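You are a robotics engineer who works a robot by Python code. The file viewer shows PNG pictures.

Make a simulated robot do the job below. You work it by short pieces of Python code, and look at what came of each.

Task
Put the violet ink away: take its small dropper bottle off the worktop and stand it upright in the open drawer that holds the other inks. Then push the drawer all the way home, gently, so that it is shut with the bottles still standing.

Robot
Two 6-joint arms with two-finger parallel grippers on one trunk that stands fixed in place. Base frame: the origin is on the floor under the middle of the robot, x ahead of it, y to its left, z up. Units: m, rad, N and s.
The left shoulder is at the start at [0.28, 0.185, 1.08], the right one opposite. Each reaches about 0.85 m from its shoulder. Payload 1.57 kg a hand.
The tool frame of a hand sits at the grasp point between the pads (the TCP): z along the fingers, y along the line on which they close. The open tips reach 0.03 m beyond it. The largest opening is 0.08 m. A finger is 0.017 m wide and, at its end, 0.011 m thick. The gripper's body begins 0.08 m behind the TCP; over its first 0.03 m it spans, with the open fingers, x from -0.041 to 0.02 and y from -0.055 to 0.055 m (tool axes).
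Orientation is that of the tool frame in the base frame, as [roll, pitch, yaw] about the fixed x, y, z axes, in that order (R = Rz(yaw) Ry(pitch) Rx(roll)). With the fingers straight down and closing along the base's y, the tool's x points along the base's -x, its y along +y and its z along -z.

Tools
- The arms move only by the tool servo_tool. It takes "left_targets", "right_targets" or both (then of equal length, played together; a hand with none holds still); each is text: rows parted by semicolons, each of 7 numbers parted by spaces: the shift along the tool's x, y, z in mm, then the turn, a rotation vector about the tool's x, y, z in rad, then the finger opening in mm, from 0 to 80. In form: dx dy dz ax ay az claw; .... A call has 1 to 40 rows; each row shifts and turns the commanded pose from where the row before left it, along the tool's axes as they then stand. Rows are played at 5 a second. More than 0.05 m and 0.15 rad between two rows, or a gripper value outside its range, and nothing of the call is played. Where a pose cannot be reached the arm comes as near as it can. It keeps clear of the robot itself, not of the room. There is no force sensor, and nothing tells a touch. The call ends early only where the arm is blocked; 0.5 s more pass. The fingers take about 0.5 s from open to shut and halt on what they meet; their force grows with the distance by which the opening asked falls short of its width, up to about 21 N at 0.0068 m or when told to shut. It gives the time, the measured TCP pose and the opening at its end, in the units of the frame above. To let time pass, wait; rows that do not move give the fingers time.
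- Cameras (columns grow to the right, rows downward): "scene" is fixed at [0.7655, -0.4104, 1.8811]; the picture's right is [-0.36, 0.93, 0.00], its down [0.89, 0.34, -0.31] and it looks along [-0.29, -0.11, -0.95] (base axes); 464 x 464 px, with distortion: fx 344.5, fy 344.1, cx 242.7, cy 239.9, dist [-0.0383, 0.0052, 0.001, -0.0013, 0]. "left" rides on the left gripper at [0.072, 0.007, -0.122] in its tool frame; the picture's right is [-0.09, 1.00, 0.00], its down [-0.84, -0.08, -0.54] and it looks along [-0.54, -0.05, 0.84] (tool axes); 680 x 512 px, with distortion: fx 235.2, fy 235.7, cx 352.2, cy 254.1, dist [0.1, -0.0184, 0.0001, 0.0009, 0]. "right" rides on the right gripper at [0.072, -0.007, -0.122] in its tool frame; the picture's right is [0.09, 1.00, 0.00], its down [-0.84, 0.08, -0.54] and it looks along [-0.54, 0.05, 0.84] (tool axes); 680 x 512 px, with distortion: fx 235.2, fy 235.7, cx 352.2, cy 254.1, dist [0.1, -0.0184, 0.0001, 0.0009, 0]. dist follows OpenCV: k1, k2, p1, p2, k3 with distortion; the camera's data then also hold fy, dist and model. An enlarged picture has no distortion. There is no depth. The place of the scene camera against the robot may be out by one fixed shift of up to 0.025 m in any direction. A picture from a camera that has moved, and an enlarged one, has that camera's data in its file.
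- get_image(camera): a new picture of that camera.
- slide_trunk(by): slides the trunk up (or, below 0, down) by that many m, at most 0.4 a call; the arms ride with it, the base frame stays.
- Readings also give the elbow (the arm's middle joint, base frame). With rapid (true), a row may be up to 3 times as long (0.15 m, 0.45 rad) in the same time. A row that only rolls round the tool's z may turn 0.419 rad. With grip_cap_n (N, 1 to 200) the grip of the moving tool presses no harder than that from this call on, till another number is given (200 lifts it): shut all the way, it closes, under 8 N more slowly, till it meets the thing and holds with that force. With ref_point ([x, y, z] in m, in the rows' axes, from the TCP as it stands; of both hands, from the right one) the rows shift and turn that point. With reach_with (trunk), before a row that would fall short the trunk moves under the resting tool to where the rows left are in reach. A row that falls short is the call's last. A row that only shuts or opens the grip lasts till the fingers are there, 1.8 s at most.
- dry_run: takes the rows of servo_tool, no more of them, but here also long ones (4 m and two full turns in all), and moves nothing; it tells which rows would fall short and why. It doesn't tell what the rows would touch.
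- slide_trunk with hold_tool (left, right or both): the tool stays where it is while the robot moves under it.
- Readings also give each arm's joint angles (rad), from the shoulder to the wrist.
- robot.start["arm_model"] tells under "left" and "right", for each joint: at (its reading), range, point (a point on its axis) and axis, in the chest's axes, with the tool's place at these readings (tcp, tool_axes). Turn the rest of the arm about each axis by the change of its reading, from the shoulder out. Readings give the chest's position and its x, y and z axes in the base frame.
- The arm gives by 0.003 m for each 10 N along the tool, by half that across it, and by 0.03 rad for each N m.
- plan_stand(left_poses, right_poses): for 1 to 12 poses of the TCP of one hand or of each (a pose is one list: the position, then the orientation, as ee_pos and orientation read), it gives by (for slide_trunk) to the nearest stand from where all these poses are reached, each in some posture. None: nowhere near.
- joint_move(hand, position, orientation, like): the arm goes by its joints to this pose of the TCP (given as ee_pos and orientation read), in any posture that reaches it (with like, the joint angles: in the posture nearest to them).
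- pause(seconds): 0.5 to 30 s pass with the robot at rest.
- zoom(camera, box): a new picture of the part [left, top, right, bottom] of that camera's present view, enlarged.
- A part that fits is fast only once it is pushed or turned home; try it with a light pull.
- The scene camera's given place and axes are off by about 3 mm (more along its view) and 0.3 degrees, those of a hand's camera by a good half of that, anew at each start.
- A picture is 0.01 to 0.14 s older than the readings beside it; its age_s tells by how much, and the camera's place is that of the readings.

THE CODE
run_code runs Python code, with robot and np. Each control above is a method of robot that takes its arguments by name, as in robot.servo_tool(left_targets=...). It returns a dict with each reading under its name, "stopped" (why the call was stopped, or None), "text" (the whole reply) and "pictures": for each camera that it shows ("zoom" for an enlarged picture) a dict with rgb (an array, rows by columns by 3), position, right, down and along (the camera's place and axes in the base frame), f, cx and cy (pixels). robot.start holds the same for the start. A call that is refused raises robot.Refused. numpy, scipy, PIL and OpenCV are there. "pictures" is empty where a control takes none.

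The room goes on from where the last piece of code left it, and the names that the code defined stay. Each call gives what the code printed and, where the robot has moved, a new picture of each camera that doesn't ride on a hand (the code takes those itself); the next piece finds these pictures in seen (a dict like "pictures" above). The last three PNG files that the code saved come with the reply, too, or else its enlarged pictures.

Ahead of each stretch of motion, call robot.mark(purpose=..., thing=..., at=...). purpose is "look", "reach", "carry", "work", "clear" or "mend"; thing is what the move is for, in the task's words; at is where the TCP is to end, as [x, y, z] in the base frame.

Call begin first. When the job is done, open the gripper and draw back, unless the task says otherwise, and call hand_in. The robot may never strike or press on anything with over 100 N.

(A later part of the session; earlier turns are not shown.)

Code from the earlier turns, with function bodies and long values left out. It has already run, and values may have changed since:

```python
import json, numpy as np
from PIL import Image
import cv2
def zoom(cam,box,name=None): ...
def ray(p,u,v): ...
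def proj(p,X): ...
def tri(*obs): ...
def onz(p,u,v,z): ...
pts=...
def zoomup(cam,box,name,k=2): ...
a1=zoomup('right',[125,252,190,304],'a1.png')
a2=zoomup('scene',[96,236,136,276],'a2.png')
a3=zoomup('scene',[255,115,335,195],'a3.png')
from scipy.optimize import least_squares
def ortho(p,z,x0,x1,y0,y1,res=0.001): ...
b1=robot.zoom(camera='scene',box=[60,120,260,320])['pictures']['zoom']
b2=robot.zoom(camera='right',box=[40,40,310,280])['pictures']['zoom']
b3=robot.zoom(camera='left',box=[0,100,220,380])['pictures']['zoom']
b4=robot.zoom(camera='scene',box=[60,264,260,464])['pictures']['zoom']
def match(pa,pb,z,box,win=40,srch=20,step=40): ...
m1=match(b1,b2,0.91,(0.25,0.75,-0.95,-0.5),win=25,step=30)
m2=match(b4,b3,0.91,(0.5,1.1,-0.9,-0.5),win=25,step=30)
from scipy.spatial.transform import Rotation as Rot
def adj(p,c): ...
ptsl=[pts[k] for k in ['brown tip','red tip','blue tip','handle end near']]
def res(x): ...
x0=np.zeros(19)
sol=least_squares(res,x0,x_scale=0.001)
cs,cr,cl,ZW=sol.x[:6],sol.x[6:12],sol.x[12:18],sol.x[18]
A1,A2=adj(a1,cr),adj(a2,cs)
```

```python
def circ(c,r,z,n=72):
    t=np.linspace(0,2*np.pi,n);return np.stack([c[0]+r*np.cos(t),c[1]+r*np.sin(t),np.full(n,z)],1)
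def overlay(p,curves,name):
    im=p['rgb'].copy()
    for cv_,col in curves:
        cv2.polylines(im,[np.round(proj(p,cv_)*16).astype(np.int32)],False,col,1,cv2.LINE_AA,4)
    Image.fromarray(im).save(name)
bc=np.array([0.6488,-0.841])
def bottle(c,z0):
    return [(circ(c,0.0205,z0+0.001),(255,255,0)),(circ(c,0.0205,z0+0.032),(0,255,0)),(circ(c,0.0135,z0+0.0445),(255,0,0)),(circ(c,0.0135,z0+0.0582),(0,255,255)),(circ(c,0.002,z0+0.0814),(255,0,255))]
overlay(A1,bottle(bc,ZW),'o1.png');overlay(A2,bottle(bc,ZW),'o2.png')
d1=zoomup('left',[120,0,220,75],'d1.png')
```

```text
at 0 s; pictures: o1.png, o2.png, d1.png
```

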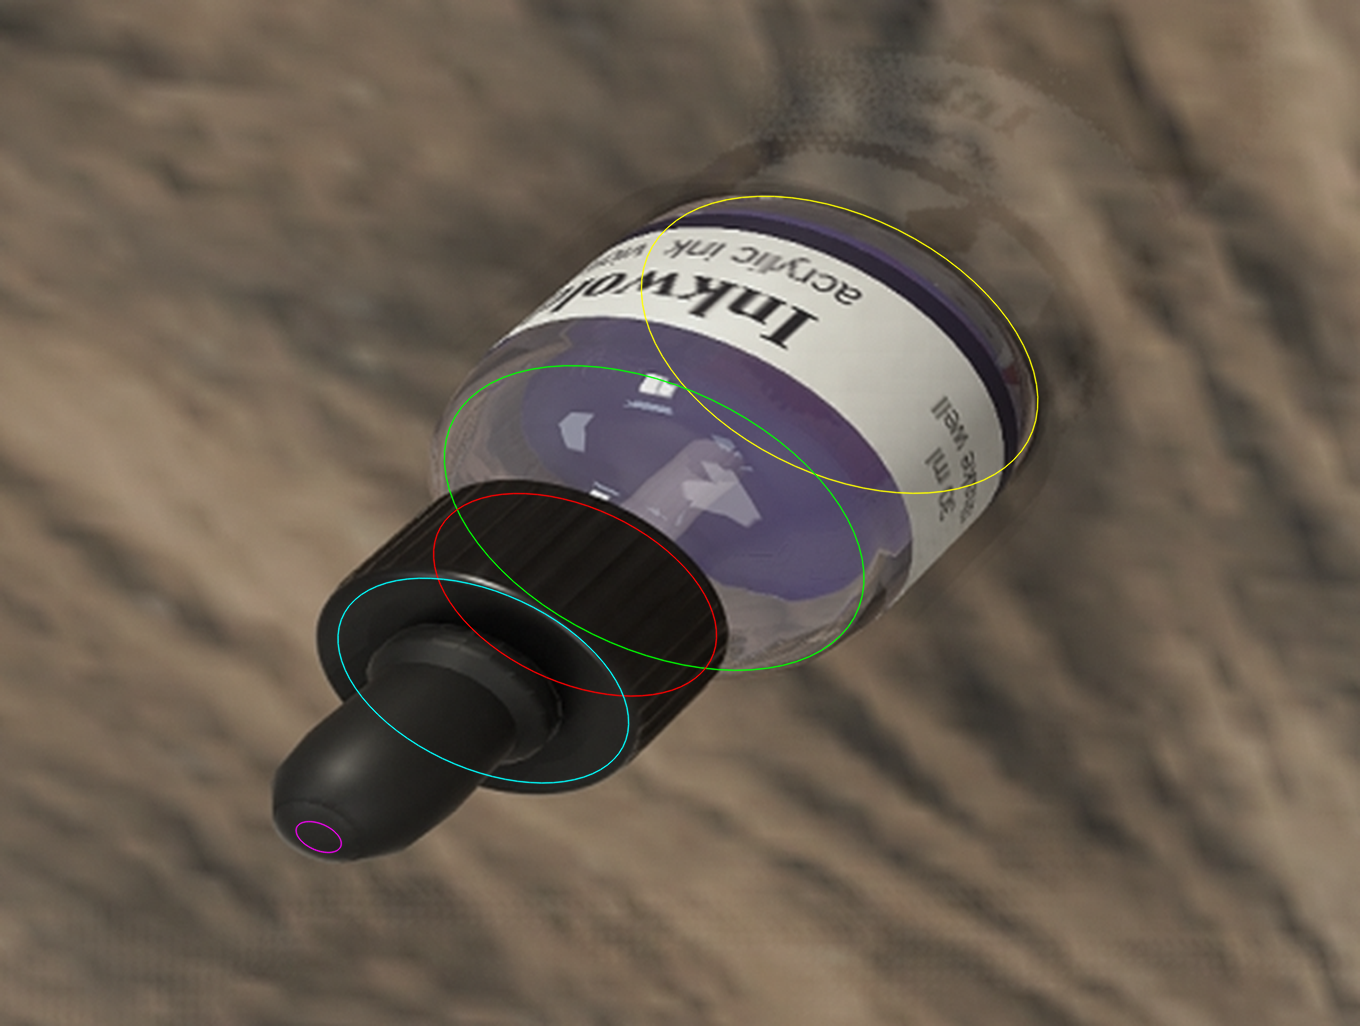

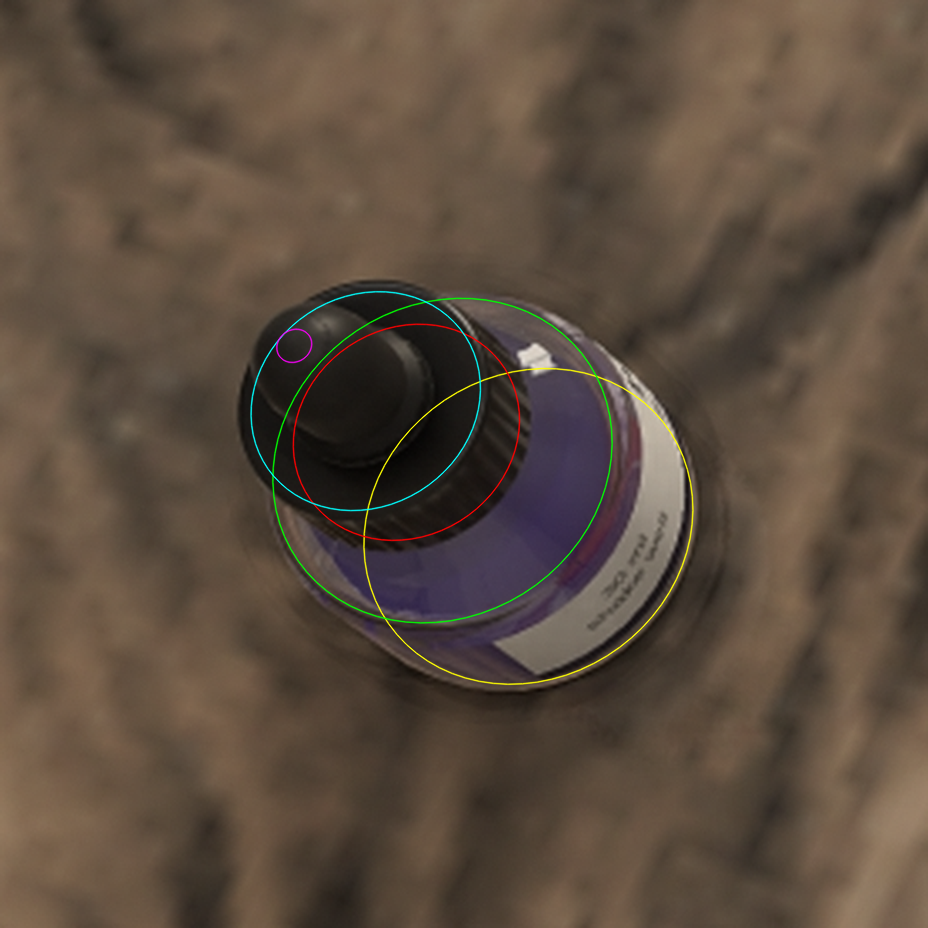

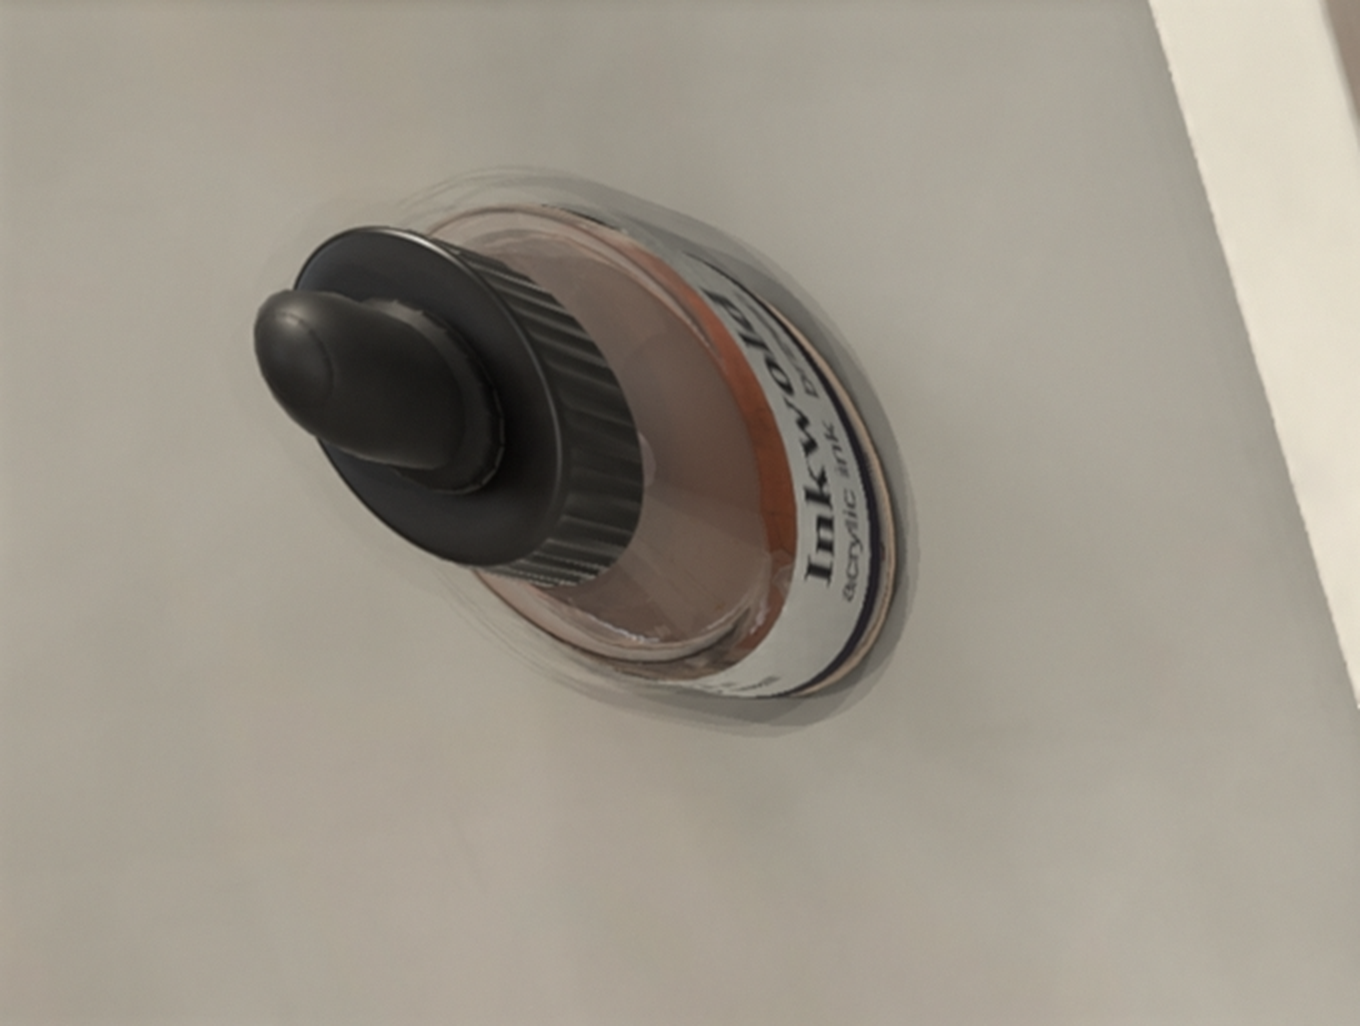

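```python
e1=adj(zoomup('right',[285,95,475,325],'e1.png'),cr)
e2=adj(zoomup('scene',[185,195,345,395],'e2.png',3),cs)
e3=adj(zoomup('left',[130,20,330,250],'e3.png'),cl)
```

```text
at 0 s; pictures: e1.png, e2.png, e3.png
```

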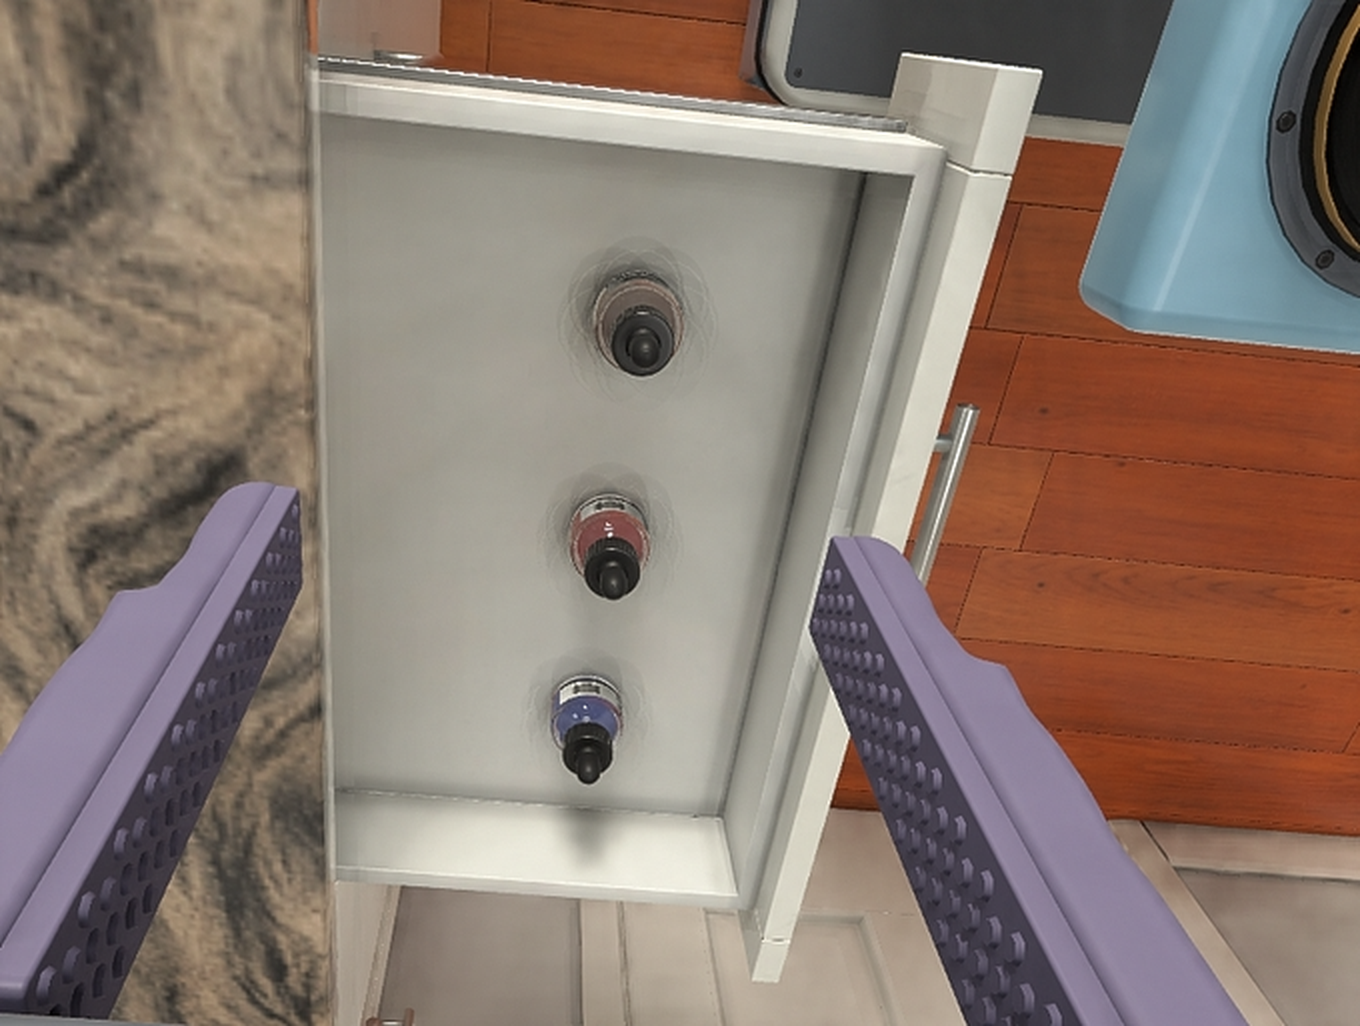

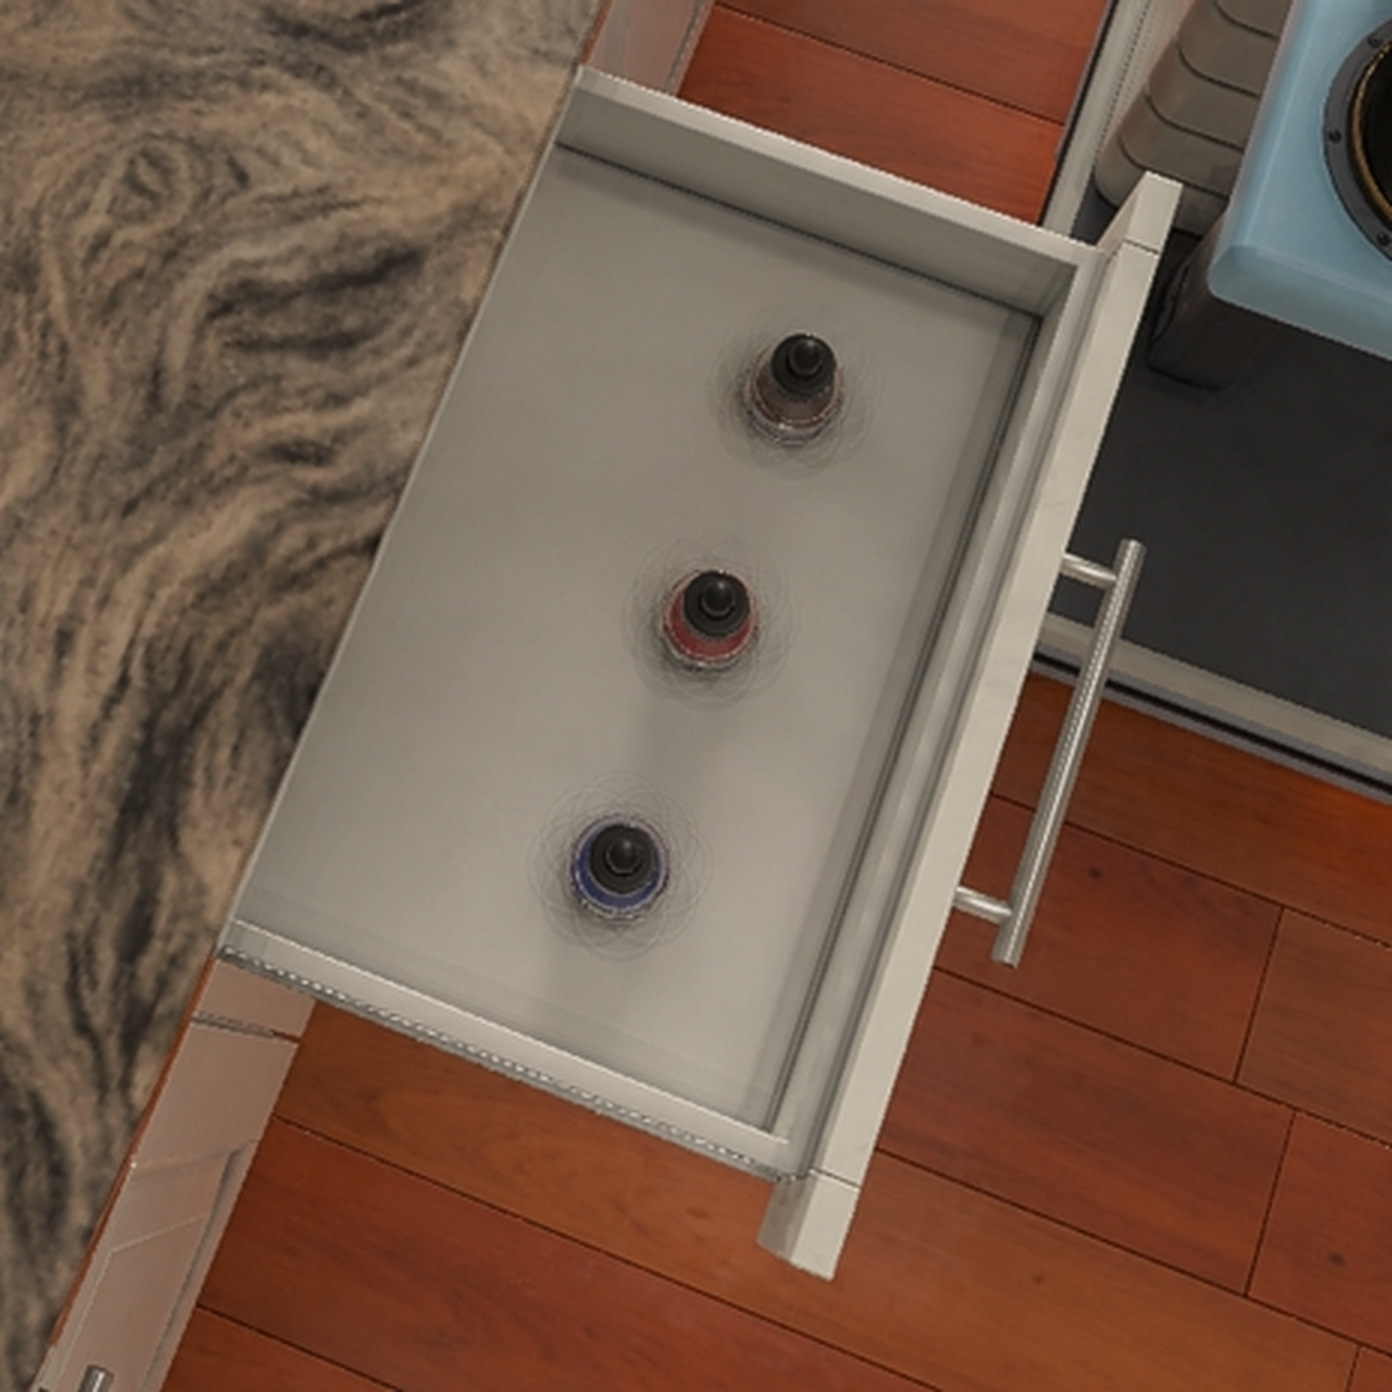

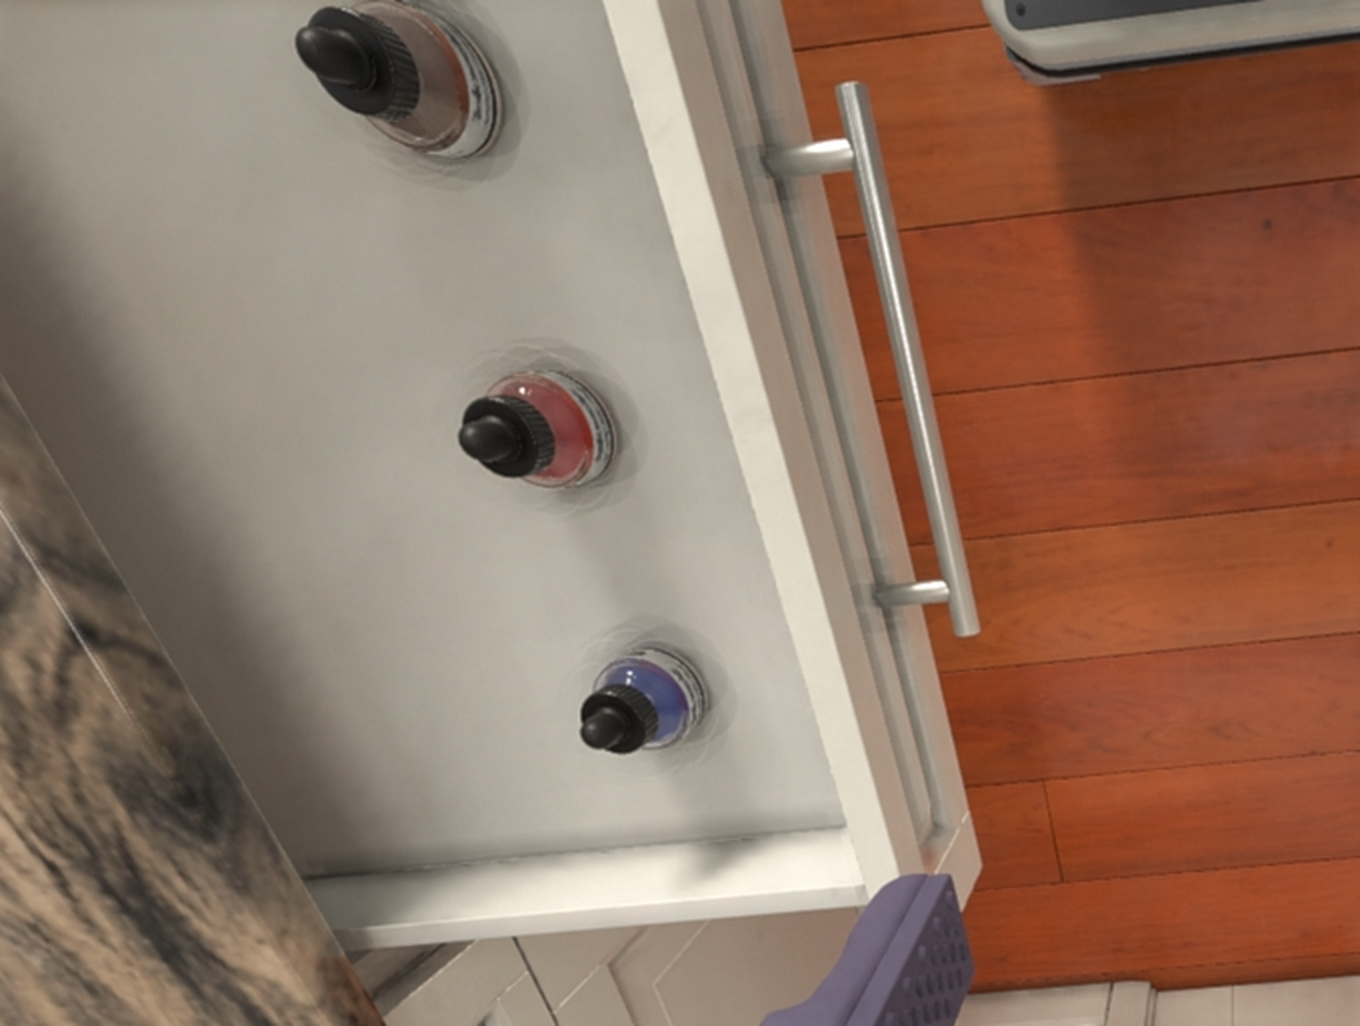

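```python
for k,o in {
'front top near outer':[(e1,1043,70),(e2,1184,184)],
'front top near inner':[(e1,995,65),(e2,1148,172)],
'front top far outer':[(e1,779,982),(e2,833,1279)],
'front top far inner':[(e1,751,980),(e2,791,1263)],
'box top near inner corner':[(e1,913,176),(e2,1077,266)],
'box top far inner corner':[(e1,737,896),(e2,788,1140)],
'front bottom near inner':[(e1,902,53),(e2,1095,245)],
'handle near':[(e1,969,407),(e2,1133,542),(e3,850,85)],
'handle far':[(e2,1005,964),(e3,968,633)],
'post near root':[(e3,768,163),(e2,1062,564)],
}.items(): print(k,tri(*o))
print('floor near corner',onz(e2,1040,318,0.76),'far corner',onz(e1,723,817,0.76))
for p,u,v in [(e2,582,66),(e2,400,500),(e2,220,950),(e2,60,1320),(e1,308,20),(e1,325,700),(e3,0,378),(e3,340,950)]: print('worktop edge',onz(p,u,v,ZW))
# floor from bottle base
for z in [0.755,0.76,0.765]: print(z,proj(adj(d1,cl),circ([0.4191,-0.4151],0.0205,z+0.001))[:,0].max())
D1=adj(d1,cl)
for z in [0.8415]: print(onz(D1,290,350,z))
tp=onz(D1,288,350,0.8415)
overlay(D1,bottle(tp,0.8415-0.0814),'o3.png')
```

```text
front top near outer (array([ 0.2931, -0.2829,  0.878 ]), [0.3, 0.3])
front top near inner (array([ 0.293 , -0.3002,  0.8763]), [1.0, 1.0])
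front top far outer (array([ 0.7848, -0.2825,  0.8789]), [0.2, 0.2])
front top far inner (array([ 0.7852, -0.2998,  0.8784]), [0.4, 0.4])
box top near inner corner (array([ 0.336 , -0.3133,  0.8489]), [0.1, 0.1])
box top far inner corner (array([ 0.7421, -0.3129,  0.8505]), [0.3, 0.3])
front bottom near inner (array([ 0.2919, -0.3043,  0.7709]), [4.5, 4.5])
handle near (array([ 0.4398, -0.2451,  0.8101]), [0.4, 0.9, 0.7])
handle far (array([ 0.639 , -0.2442,  0.8101]), [0.1, 0.1])
post near root (array([ 0.4636, -0.2762,  0.8272]), [2.1, 2.1])
floor near corner [ 0.332  -0.3132  0.76  ] far corner [ 0.7518 -0.3087  0.76  ]
worktop edge [ 0.3529 -0.5517  0.9155]
worktop edge [ 0.564  -0.5526  0.9155]
worktop edge [ 0.7569 -0.5503  0.9155]
worktop edge [ 0.9013 -0.5527  0.9155]
worktop edge [ 0.3024 -0.5519  0.9155]
worktop edge [ 0.5787 -0.552   0.9155]
worktop edge [ 0.5036 -0.5275  0.9155]
worktop edge [ 0.7244 -0.5274  0.9155]
0.755 957.8664671553784
0.76 937.9462383024343
0.765 917.6633267625812
[ 0.4165 -0.4222  0.8415]
at 0 s; pictures: o3.png
```

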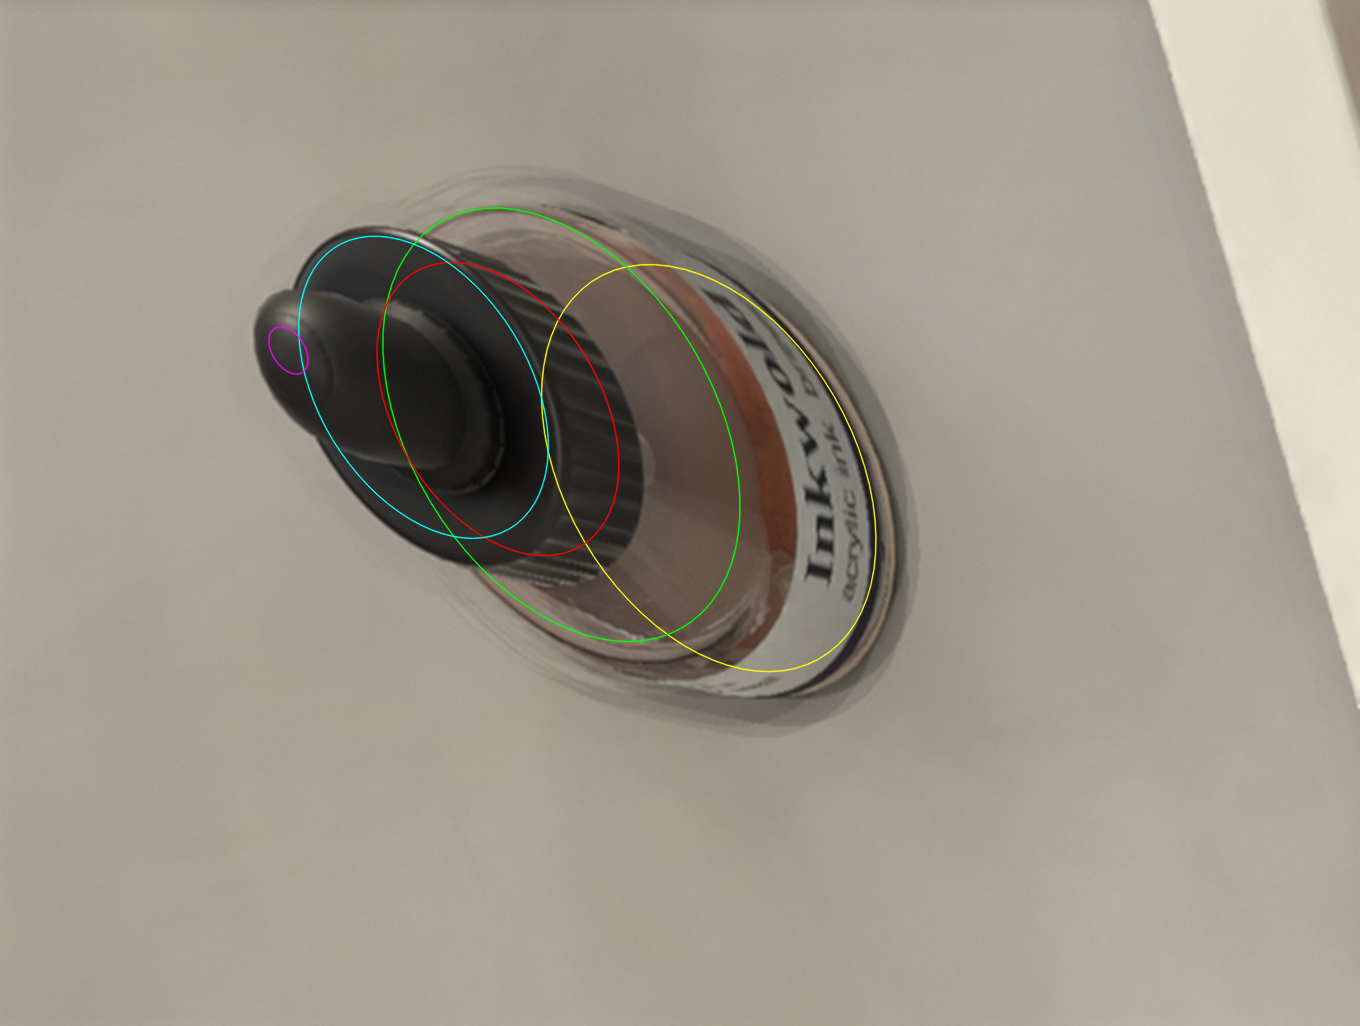

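```python
g1=adj(zoomup('right',[340,202,388,238],'g1.png'),cr)
g2=adj(zoomup('scene',[252,268,284,300],'g2.png'),cs)
g3=adj(zoomup('left',[172,98,228,140],'g3.png'),cl)
```

```text
at 0 s; pictures: g1.png, g2.png, g3.png
```

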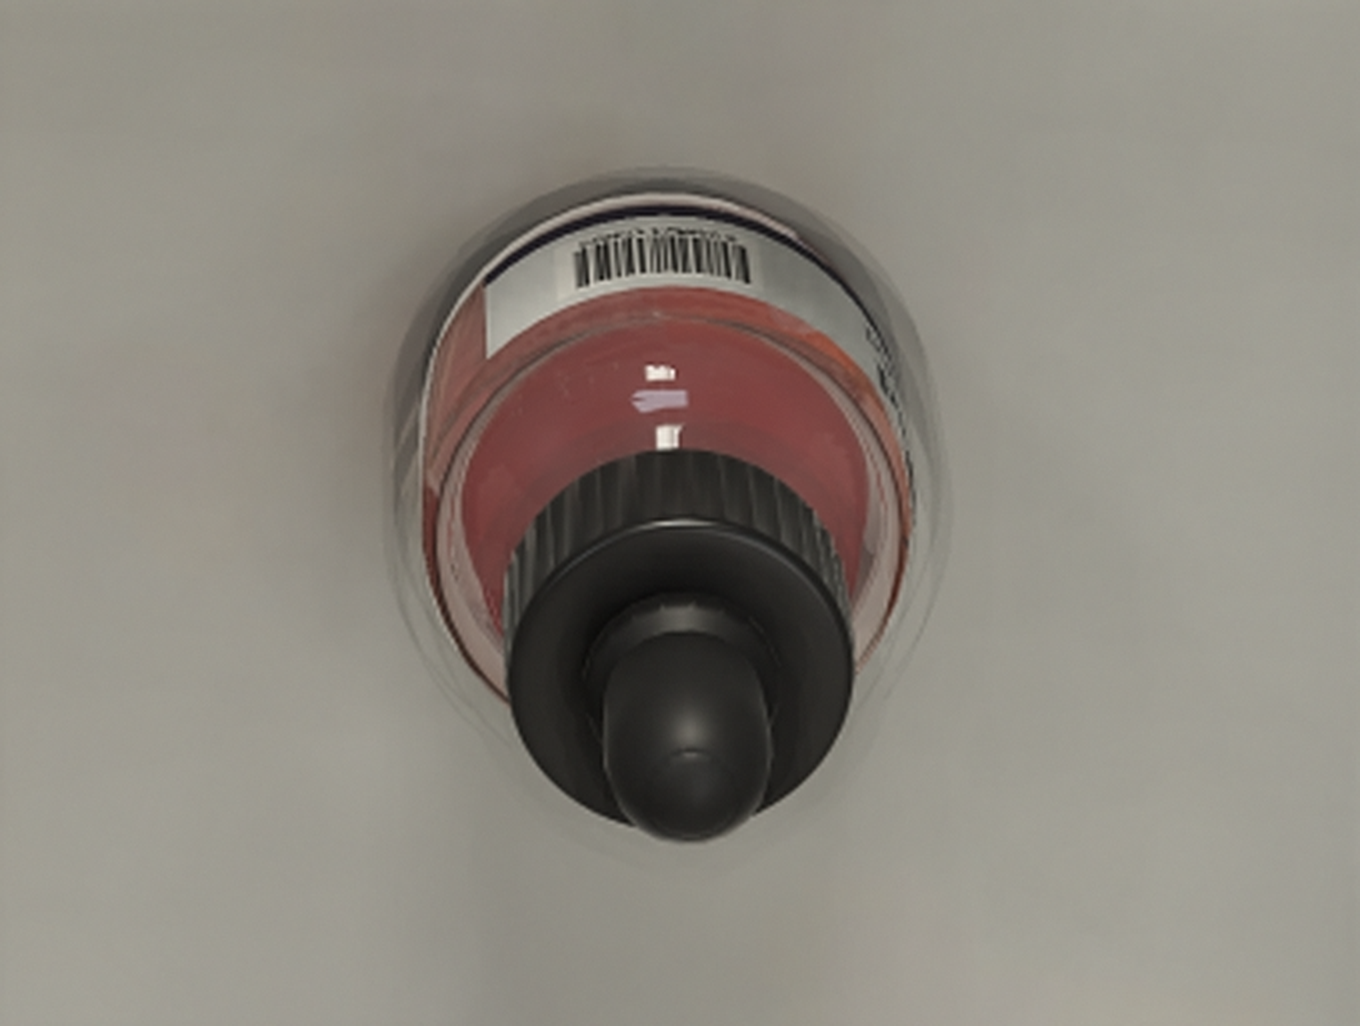

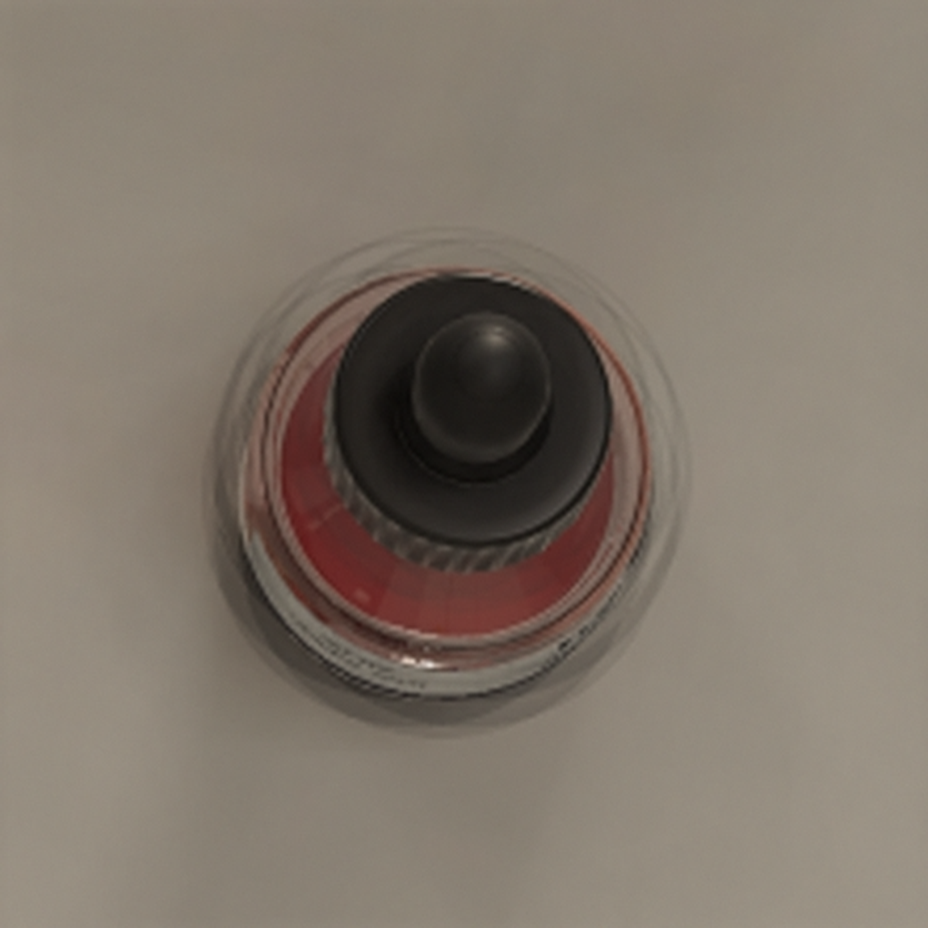

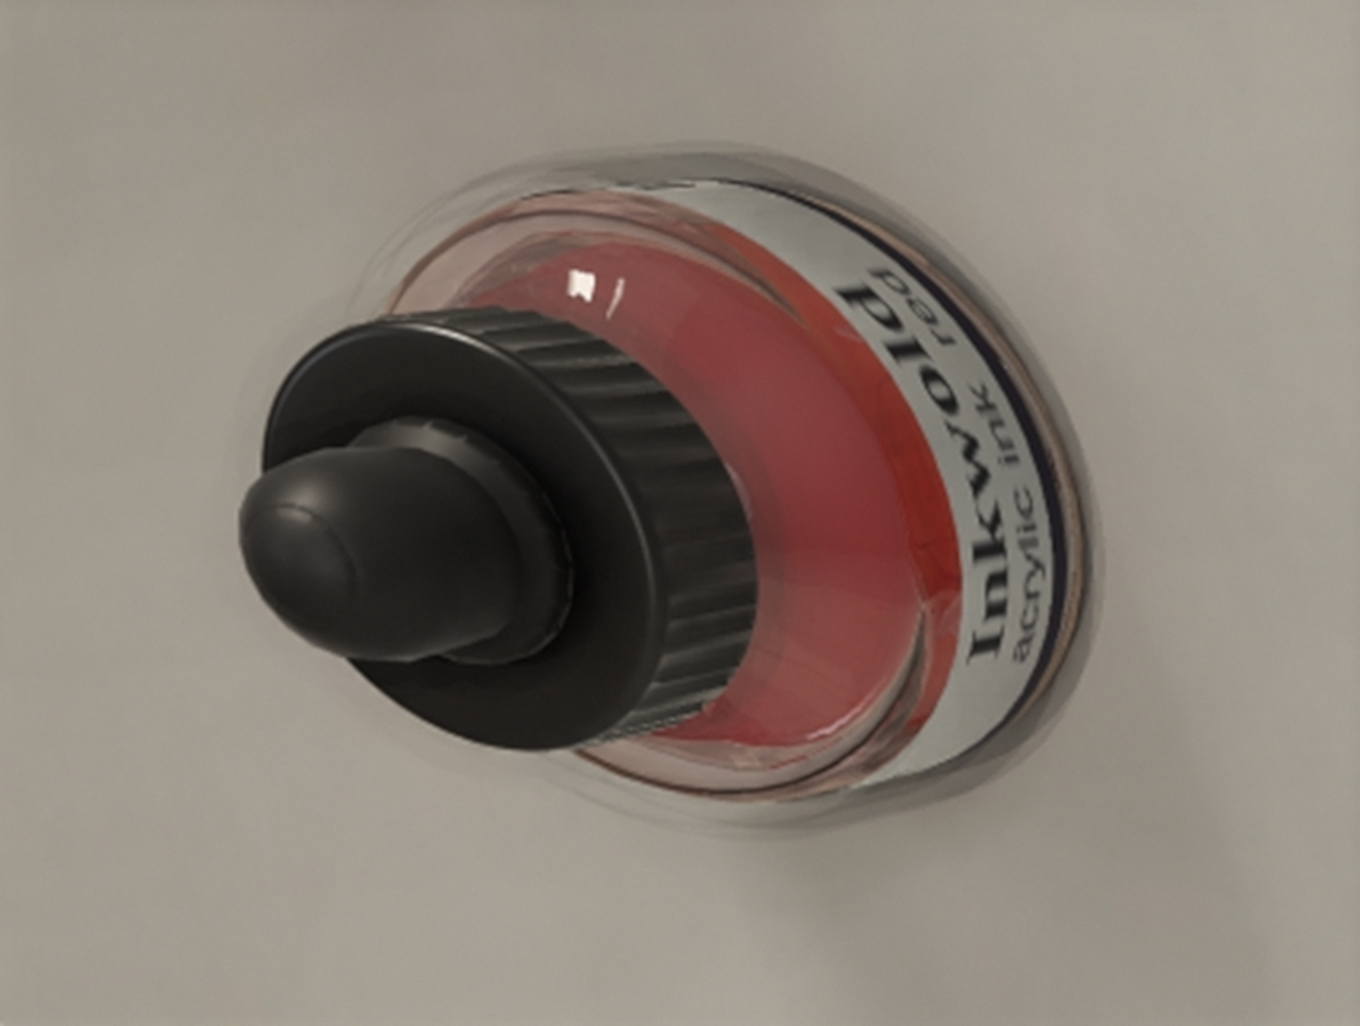

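```python
print('cap top',tri((g1,682,676),(g2,472,412),(g3,462,535)))
print('tip',tri((g1,689,797),(g2,486,374),(g3,294,568)))
import itertools
def Rdown(yaw,lean=0.0):
    # yaw: turn about base z from the standard down pose
    return Rot.from_euler('z',yaw).as_matrix()@np.diag([-1.,1,-1])
def pose(p,R): return list(map(float,p))+list(map(float,Rot.from_matrix(R).as_euler('xyz')))
for yaw in [0,-0.8,-1.57,1.57]:
    for z in [0.985,1.08]:
        r=robot.plan_stand(right_poses=[pose([0.649,-0.841,z],Rdown(yaw))]); print(yaw,z,r['text'])
for yaw in [0,-1.57,1.57]:
    r=robot.plan_stand(right_poses=[pose([0.649,-0.841,0.985],Rdown(yaw)),pose([0.60,-0.47,0.84],Rdown(yaw))]); print(yaw,r['text'])
```

```text
cap top (array([ 0.5396, -0.4147,  0.8315]), [0.1, 0.3, 0.3])
tip (array([ 0.5399, -0.415 ,  0.8541]), [0.1, 0.5, 0.4])
0 0.985 by: None
0 1.08 by: None
-0.8 0.985 by: None
-0.8 1.08 by: None
-1.57 0.985 by: None
-1.57 1.08 by: None
1.57 0.985 by: None
1.57 1.08 by: None
0 by: None
-1.57 by: None
1.57 by: None
at 0 s; pictures: scene
```

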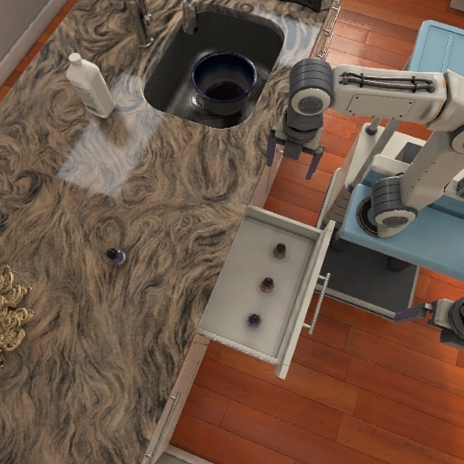

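```python
from scipy.spatial.transform import Slerp
from scipy.interpolate import CubicSpline
ZF=0.7733
def Rlean(psi,th):
    psi,th=np.radians(psi),np.radians(th)
    z=np.array([np.sin(th)*np.cos(psi),np.sin(th)*np.sin(psi),-np.cos(th)])
    x=np.array([-np.cos(th)*np.cos(psi),-np.cos(th)*np.sin(psi),-np.sin(th)])
    return np.stack([x,np.cross(z,x),z],1)
def rows_from(p0,R0,poses):
    out=[];p,R=np.array(p0,float),R0
    for q,Q,g in poses:
        d=R.T@(q-p)*1000;a=Rot.from_matrix(R.T@Q).as_rotvec()
        out.append(' '.join(f'{v:.3f}' for v in d)+' '+' '.join(f'{v:.5f}' for v in a)+f' {g:.1f}')
        p,R=np.array(q,float),Q
    return '; '.join(out)
def meas(r,h): return np.array(r[h+'_ee_pos']),Rot.from_euler('xyz',r[h+'_orientation']).as_matrix()
cmd={h:meas(robot.start,h) for h in ['left','right']}
TH=40
def grasp_tcp(c,z0,psi,h0=0.006,v0=0.0495):
    R=Rlean(psi,TH);f=np.array([np.cos(np.radians(psi)),np.sin(np.radians(psi)),0])
    return np.array([c[0],c[1],z0+v0])+h0*f-0.03*R[:,2],R
PSI=-60.6
pg,Rg=grasp_tcp(bc,ZW,PSI)
pp,Rp=grasp_tcp([0.60,-0.482],ZF,-50)
print(pg,pp)
seq=[(pg-0.08*Rg[:,2],Rg,60),(pg,Rg,60),(pg+[0,0.02,0.05],Rg,28),(np.array([pp[0],pp[1],1.03]),Rp,28),(pp,Rp,28),(pp-0.08*Rp[:,2],Rp,50)]
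print(robot.dry_run(right_targets=rows_from(*cmd['right'],seq))['text'])
Rq=Rlean(-90,20)
seq2=seq+[(np.array([0.56,-0.21,0.95]),Rq,0),(np.array([0.56,-0.21,0.825]),Rq,0),(np.array([0.56,-0.51,0.825]),Rq,0)]
print(robot.dry_run(right_targets=rows_from(*cmd['right'],seq2))['text'])
for psi,th,x in [(-90,50,0.54),(-75,50,0.54),(-75,50,0.58),(-90,60,0.54)]:
    Rq=Rlean(psi,th)
    seq3=[(np.array([x,-0.19,0.825]),Rq,0),(np.array([x,-0.35,0.825]),Rq,0),(np.array([x,-0.51,0.825]),Rq,0)]
    print(psi,th,x,robot.dry_run(left_targets=rows_from(*cmd['left'],seq3))['text'])
```

```text
[ 0.6423 -0.8294  0.988 ] [ 0.5915 -0.4718  0.8458]
right hand would fall short: row 5, 6 (row 5: joint 4, 6 at its end (1 is at the shoulder); short by 0.068 m and 0.017 rad; the last pose is in reach with the trunk moved by -0.1 m; with reach_with the robot looks for a place from which the rows are in reach)
right hand would fall short: row 5, 6, 7, 8, 9 (row 5: joint 4, 6 at its end (1 is at the shoulder); short by 0.068 m and 0.017 rad; another posture of the arm reaches the last pose; with reach_with the robot looks for a place from which the rows are in reach)
-90 50 0.54 left hand would fall short: row 1 (row 1: joint 6 at its end (1 is at the shoulder); short by 0.012 m and 0.052 rad; another posture of the arm reaches the last pose; with reach_with the robot looks for a place from which the rows are in reach)
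-75 50 0.54 left hand would fall short: row 1, 2 (row 1: joint 6 at its end (1 is at the shoulder); short by 0.036 m and 0.122 rad; another posture of the arm reaches the last pose; with reach_with the robot looks for a place from which the rows are in reach)
-75 50 0.58 left hand would fall short: row 1 (row 1: joint 6 at its end (1 is at the shoulder); short by 0.018 m and 0.07 rad; another posture of the arm reaches the last pose; with reach_with the robot looks for a place from which the rows are in reach)
-90 60 0.54 left hand would fall short: row 1, 2 (row 1: joint 6 at its end (1 is at the shoulder); short by 0.039 m and 0.157 rad; another posture of the arm reaches the last pose; with reach_with the robot looks for a place from which the rows are in reach)
at 0 s; pictures: scene
```

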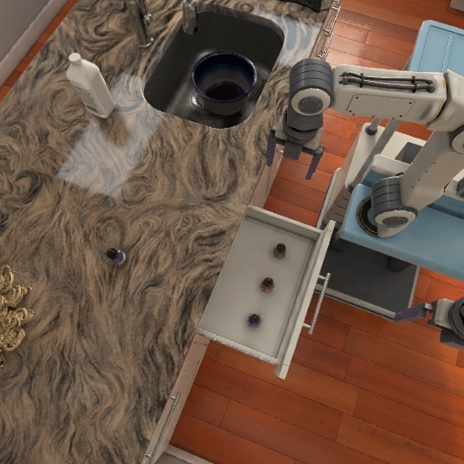

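```python
AM=robot.start['arm_model'];CH=np.array(robot.start['chest position'])
def fk(h,q,full=False):
    m=AM[h];R=np.eye(3);t=np.zeros(3);P=[]
    for i in range(7):
        pt=np.array(m['point'][i]);ax=np.array(m['axis'][i])
        P.append(R@pt+t+CH)
        if np.linalg.norm(ax)<.5: continue
        Ri=Rot.from_rotvec(ax/np.linalg.norm(ax)*(q[i]-m['at'][i])).as_matrix()
        t=t+R@(pt-Ri@pt);R=R@Ri
    p=R@np.array(m['tcp'])+t+CH;Q=R@np.array(m['tool_axes']).T
    return (p,Q,P) if full else (p,Q)
idx=[0,1,3,4,5,6]
def ik(h,p,R,q0,w=0.002):
    def f(x):
        q=np.zeros(7);q[idx]=x;pp_,Q=fk(h,q)
        return np.r_[pp_-p,0.3*Rot.from_matrix(R.T@Q).as_rotvec(),w*(x-np.array(q0)[idx])]
    s=least_squares(f,np.array(q0)[idx]);q=np.zeros(7);q[idx]=s.x
    return q,np.linalg.norm(s.fun[:6])
SH={'right':CH+[0,-0.185,0],'left':CH+[0,0.185,0]}
def az(h,p): return np.degrees(np.arctan2(p[1]-SH[h][1],p[0]-SH[h][0]))
PSI=az('right',bc);pg,Rg=grasp_tcp(bc,ZW,PSI)
place=np.array([0.60,-0.482]);PSP=az('right',place);pp,Rp=grasp_tcp(place,ZF,PSP)
print(PSI,PSP)
qg,e=ik('right',pg,Rg,[1.06,1,0,.8,0,.5,0]);print(qg,e)
qp,e=ik('right',pp,Rp,[.75,.5,0,2.3,0,-.7,0]);print(qp,e,fk('right',qp,True)[2])
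def spline(wps,n,ease=True):
    wps=np.array(wps,float);d=np.r_[0,np.cumsum(np.linalg.norm(np.diff(wps,axis=0),axis=1))]
    from scipy.interpolate import PchipInterpolator
    c=PchipInterpolator(d,wps);s=np.linspace(0,d[-1],600);X=c(s);L=np.r_[0,np.cumsum(np.linalg.norm(np.diff(X,axis=0),axis=1))]
    t=(np.arange(n)+0.5)/n
    v=np.minimum(1,np.minimum(t,1-t)/0.25);v=np.sin(v*np.pi/2) if ease else np.ones(n)
    u=np.cumsum(v)/v.sum()
    return c(np.interp(u*L[-1],L,s)),u
P,u=spline([pg,pg+[-0.004,0.012,0.035],[0.625,-0.70,1.04],[0.60,-0.53,1.03],[pp[0],pp[1],0.97],pp+[0,0,0.03]],22)
carry=[(p,Rlean(az('right',p),TH),28) for p in P]
q=qg
for p,R,g in carry:
    q,e=ik('right',p,R,q);print(p,q,round(e,4))
print(robot.dry_run(right_targets=rows_from(*cmd['right'],[(pg-0.08*Rg[:,2],Rg,60),(pg,Rg,60)]+carry+[(pp,Rp,28)]))['text'])
```

```text
-60.69325380368346 -42.92974583915111
[ 1.0593  1.0683  0.      0.7852 -0.      0.59    0.    ] 6.0460751037223815e-06
[ 0.7494  0.6995  0.      2.4269 -0.0003 -0.6828  0.0002] 3.0749060532319475e-06 [array([ 0.2803, -0.1846,  0.9804]), array([ 0.2803, -0.1846,  1.0804]), array([ 0.3268, -0.2278,  1.1558]), array([ 0.4551, -0.3472,  1.3089]), array([ 0.4822, -0.3724,  1.2163]), array([ 0.4844, -0.3745,  1.0181]), array([ 0.5173, -0.4051,  0.9645])]
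[ 0.6419 -0.8288  0.9919] [ 1.0593  1.0606  0.      0.7872 -0.      0.5957  0.    ] 0.0
[ 0.6409 -0.8264  1.0035] [ 1.059   1.0364  0.      0.7971 -0.      0.6101  0.    ] 0.0
[ 0.6389 -0.8197  1.0206] [ 1.0569  0.987   0.      0.8379 -0.      0.6186  0.    ] 0.0
[ 0.6353 -0.7985  1.0301] [1.0466 0.885  0.     1.0079 0.     0.5506 0.    ] 0.0
[ 0.6324 -0.7718  1.0351] [ 1.0308  0.786   0.      1.1823  0.      0.4753 -0.    ] 0.0
[ 0.6297 -0.7437  1.0381] [ 1.0123  0.6974  0.      1.3387  0.0001  0.4075 -0.0001] 0.0
[ 0.6268 -0.7154  1.0397] [ 0.9926  0.6182  0.      1.4782  0.0001  0.3471 -0.0001] 0.0
[ 0.6233 -0.6872  1.0399] [ 0.972   0.5458  0.      1.607   0.0001  0.2907 -0.0002] 0.0
[ 0.6195 -0.6591  1.0395] [ 0.9502  0.4783  0.      1.7263  0.0002  0.239  -0.0002] 0.0
[ 0.6155 -0.6309  1.0385] [ 0.9267  0.4145  0.      1.8377  0.0003  0.1913 -0.0004] 0.0
[ 0.6114 -0.6029  1.0371] [ 0.9014  0.354   0.      1.9426  0.0006  0.1469 -0.0006] 0.0
[ 0.6071 -0.5748  1.0351] [ 0.8738  0.2966  0.      2.042   0.0009  0.1049 -0.001 ] 0.0
[ 0.6027 -0.5469  1.0323] [ 0.8437  0.2425  0.      2.1369  0.0018  0.0641 -0.0018] 0.0
[ 0.5983 -0.5195  1.0267] [ 0.8114  0.1972  0.      2.229   0.0053  0.0173 -0.0054] 0.0
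[ 0.5944 -0.4965  1.0106] [ 0.7821  0.1887  0.      2.318  -0.0021 -0.0631  0.002 ] 0.0
[ 0.5913 -0.4788  0.9887] [ 0.7578  0.2145  0.      2.3936 -0.0011 -0.1645  0.001 ] 0.0
[ 0.5903 -0.473   0.9614] [ 0.7494  0.2881  0.      2.4335 -0.0007 -0.278   0.0006] 0.0
[ 0.5903 -0.473   0.9342] [ 0.7494  0.379   0.      2.4474 -0.0005 -0.3828  0.0004] 0.0
[ 0.5903 -0.473   0.9103] [ 0.7494  0.4629  0.      2.4518 -0.0004 -0.4712  0.0003] 0.0
[ 0.5903 -0.473   0.8916] [ 0.7494  0.5303  0.      2.4501 -0.0004 -0.5368  0.0002] 0.0
[ 0.5903 -0.473   0.8798] [ 0.7494  0.5736  0.      2.4467 -0.0004 -0.5767  0.0002] 0.0
[ 0.5903 -0.473   0.8758] [ 0.7494  0.5885  0.      2.4451 -0.0003 -0.59    0.0002] 0.0
every row is in reach
at 0 s; pictures: scene
```

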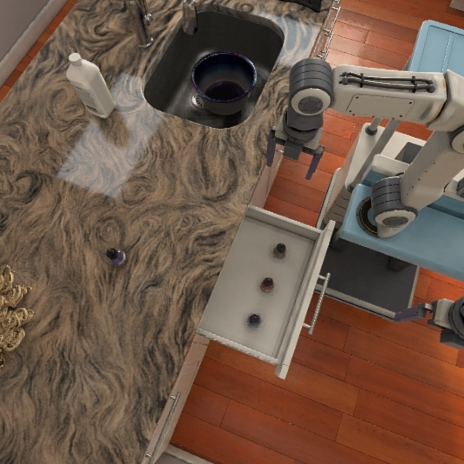

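```python
def bez(ctrl,n,ramp=0.25):
    ctrl=np.array(ctrl,float);s=np.linspace(0,1,800)
    def ev(s):
        from scipy.special import comb
        k=len(ctrl)-1
        return sum(comb(k,i)*((1-s)**(k-i)*s**i)[:,None]*ctrl[i] for i in range(k+1))
    X=ev(s);L=np.r_[0,np.cumsum(np.linalg.norm(np.diff(X,axis=0),axis=1))]
    t=(np.arange(n)+0.5)/n;v=np.sin(np.minimum(1,np.minimum(t,1-t)/ramp)*np.pi/2);u=np.cumsum(v)/v.sum()
    return ev(np.interp(u*L[-1],L,s)),u
def slerp(Ra,Rb,u): return Slerp([0,1],Rot.from_matrix([Ra,Rb]))(np.clip(u,0,1)).as_matrix()
last=robot.start
def go(right=None,left=None,dry=False,**kw):
    global last
    a={}
    if right: a['right_targets']=rows_from(*cmd['right'],right)
    if left: a['left_targets']=rows_from(*cmd['left'],left)
    if dry:
        t=robot.dry_run(**a)['text'];print('dry:',t);return 'every row is in reach' in t
    r=robot.servo_tool(**a,**kw);last=r
    print('stopped',r['stopped'],'t',r['time'],'chest',r['chest position'])
    for h,s in (('right',right),('left',left)):
        if s:
            cmd[h]=(np.array(s[-1][0]),s[-1][1]);p,R=meas(r,h)
            print(h,p,'err mm',(p-cmd[h][0])*1000,'rot err',Rot.from_matrix(R@cmd[h][1].T).as_rotvec(),'grip',r[h+'_grip_width'],'q',r[h+'_joint angles'])
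    if r['stopped']: print(r['text'])
    return r
p0,R0_=cmd['right'];pre=pg-0.07*Rg[:,2]
P,u=bez([p0,p0+[0.09,-0.12,-0.03],pre-0.08*Rg[:,2],pre],15)
path=list(zip(P,slerp(R0_,Rg,u),80+(60-80)*u))
if go(right=path,dry=True):
    robot.mark(purpose='reach',thing='violet ink bottle',at=pg.tolist())
    go(right=path)
    h1=robot.get_image(camera='right')['pictures']['right'];Image.fromarray(h1['rgb']).resize((1360,1024),Image.LANCZOS).save('h1.png')
    l1=robot.get_image(camera='left')['pictures']['left'];Image.fromarray(l1['rgb']).save('l1.png')
```

```text
dry: every row is in reach
stopped None t 3.5 chest [0.2804, 0.0002, 1.0803]
right [ 0.621  -0.7901  1.0411] err mm [ 0.7266  0.0802 -0.4937] rot err [0.003  0.0011 0.0001] grip 0.0599 q [1.059, 0.815, 0.0, 1.101, 0.003, 0.531, -0.002]
at 4 s; pictures: scene, h1.png, l1.png
```

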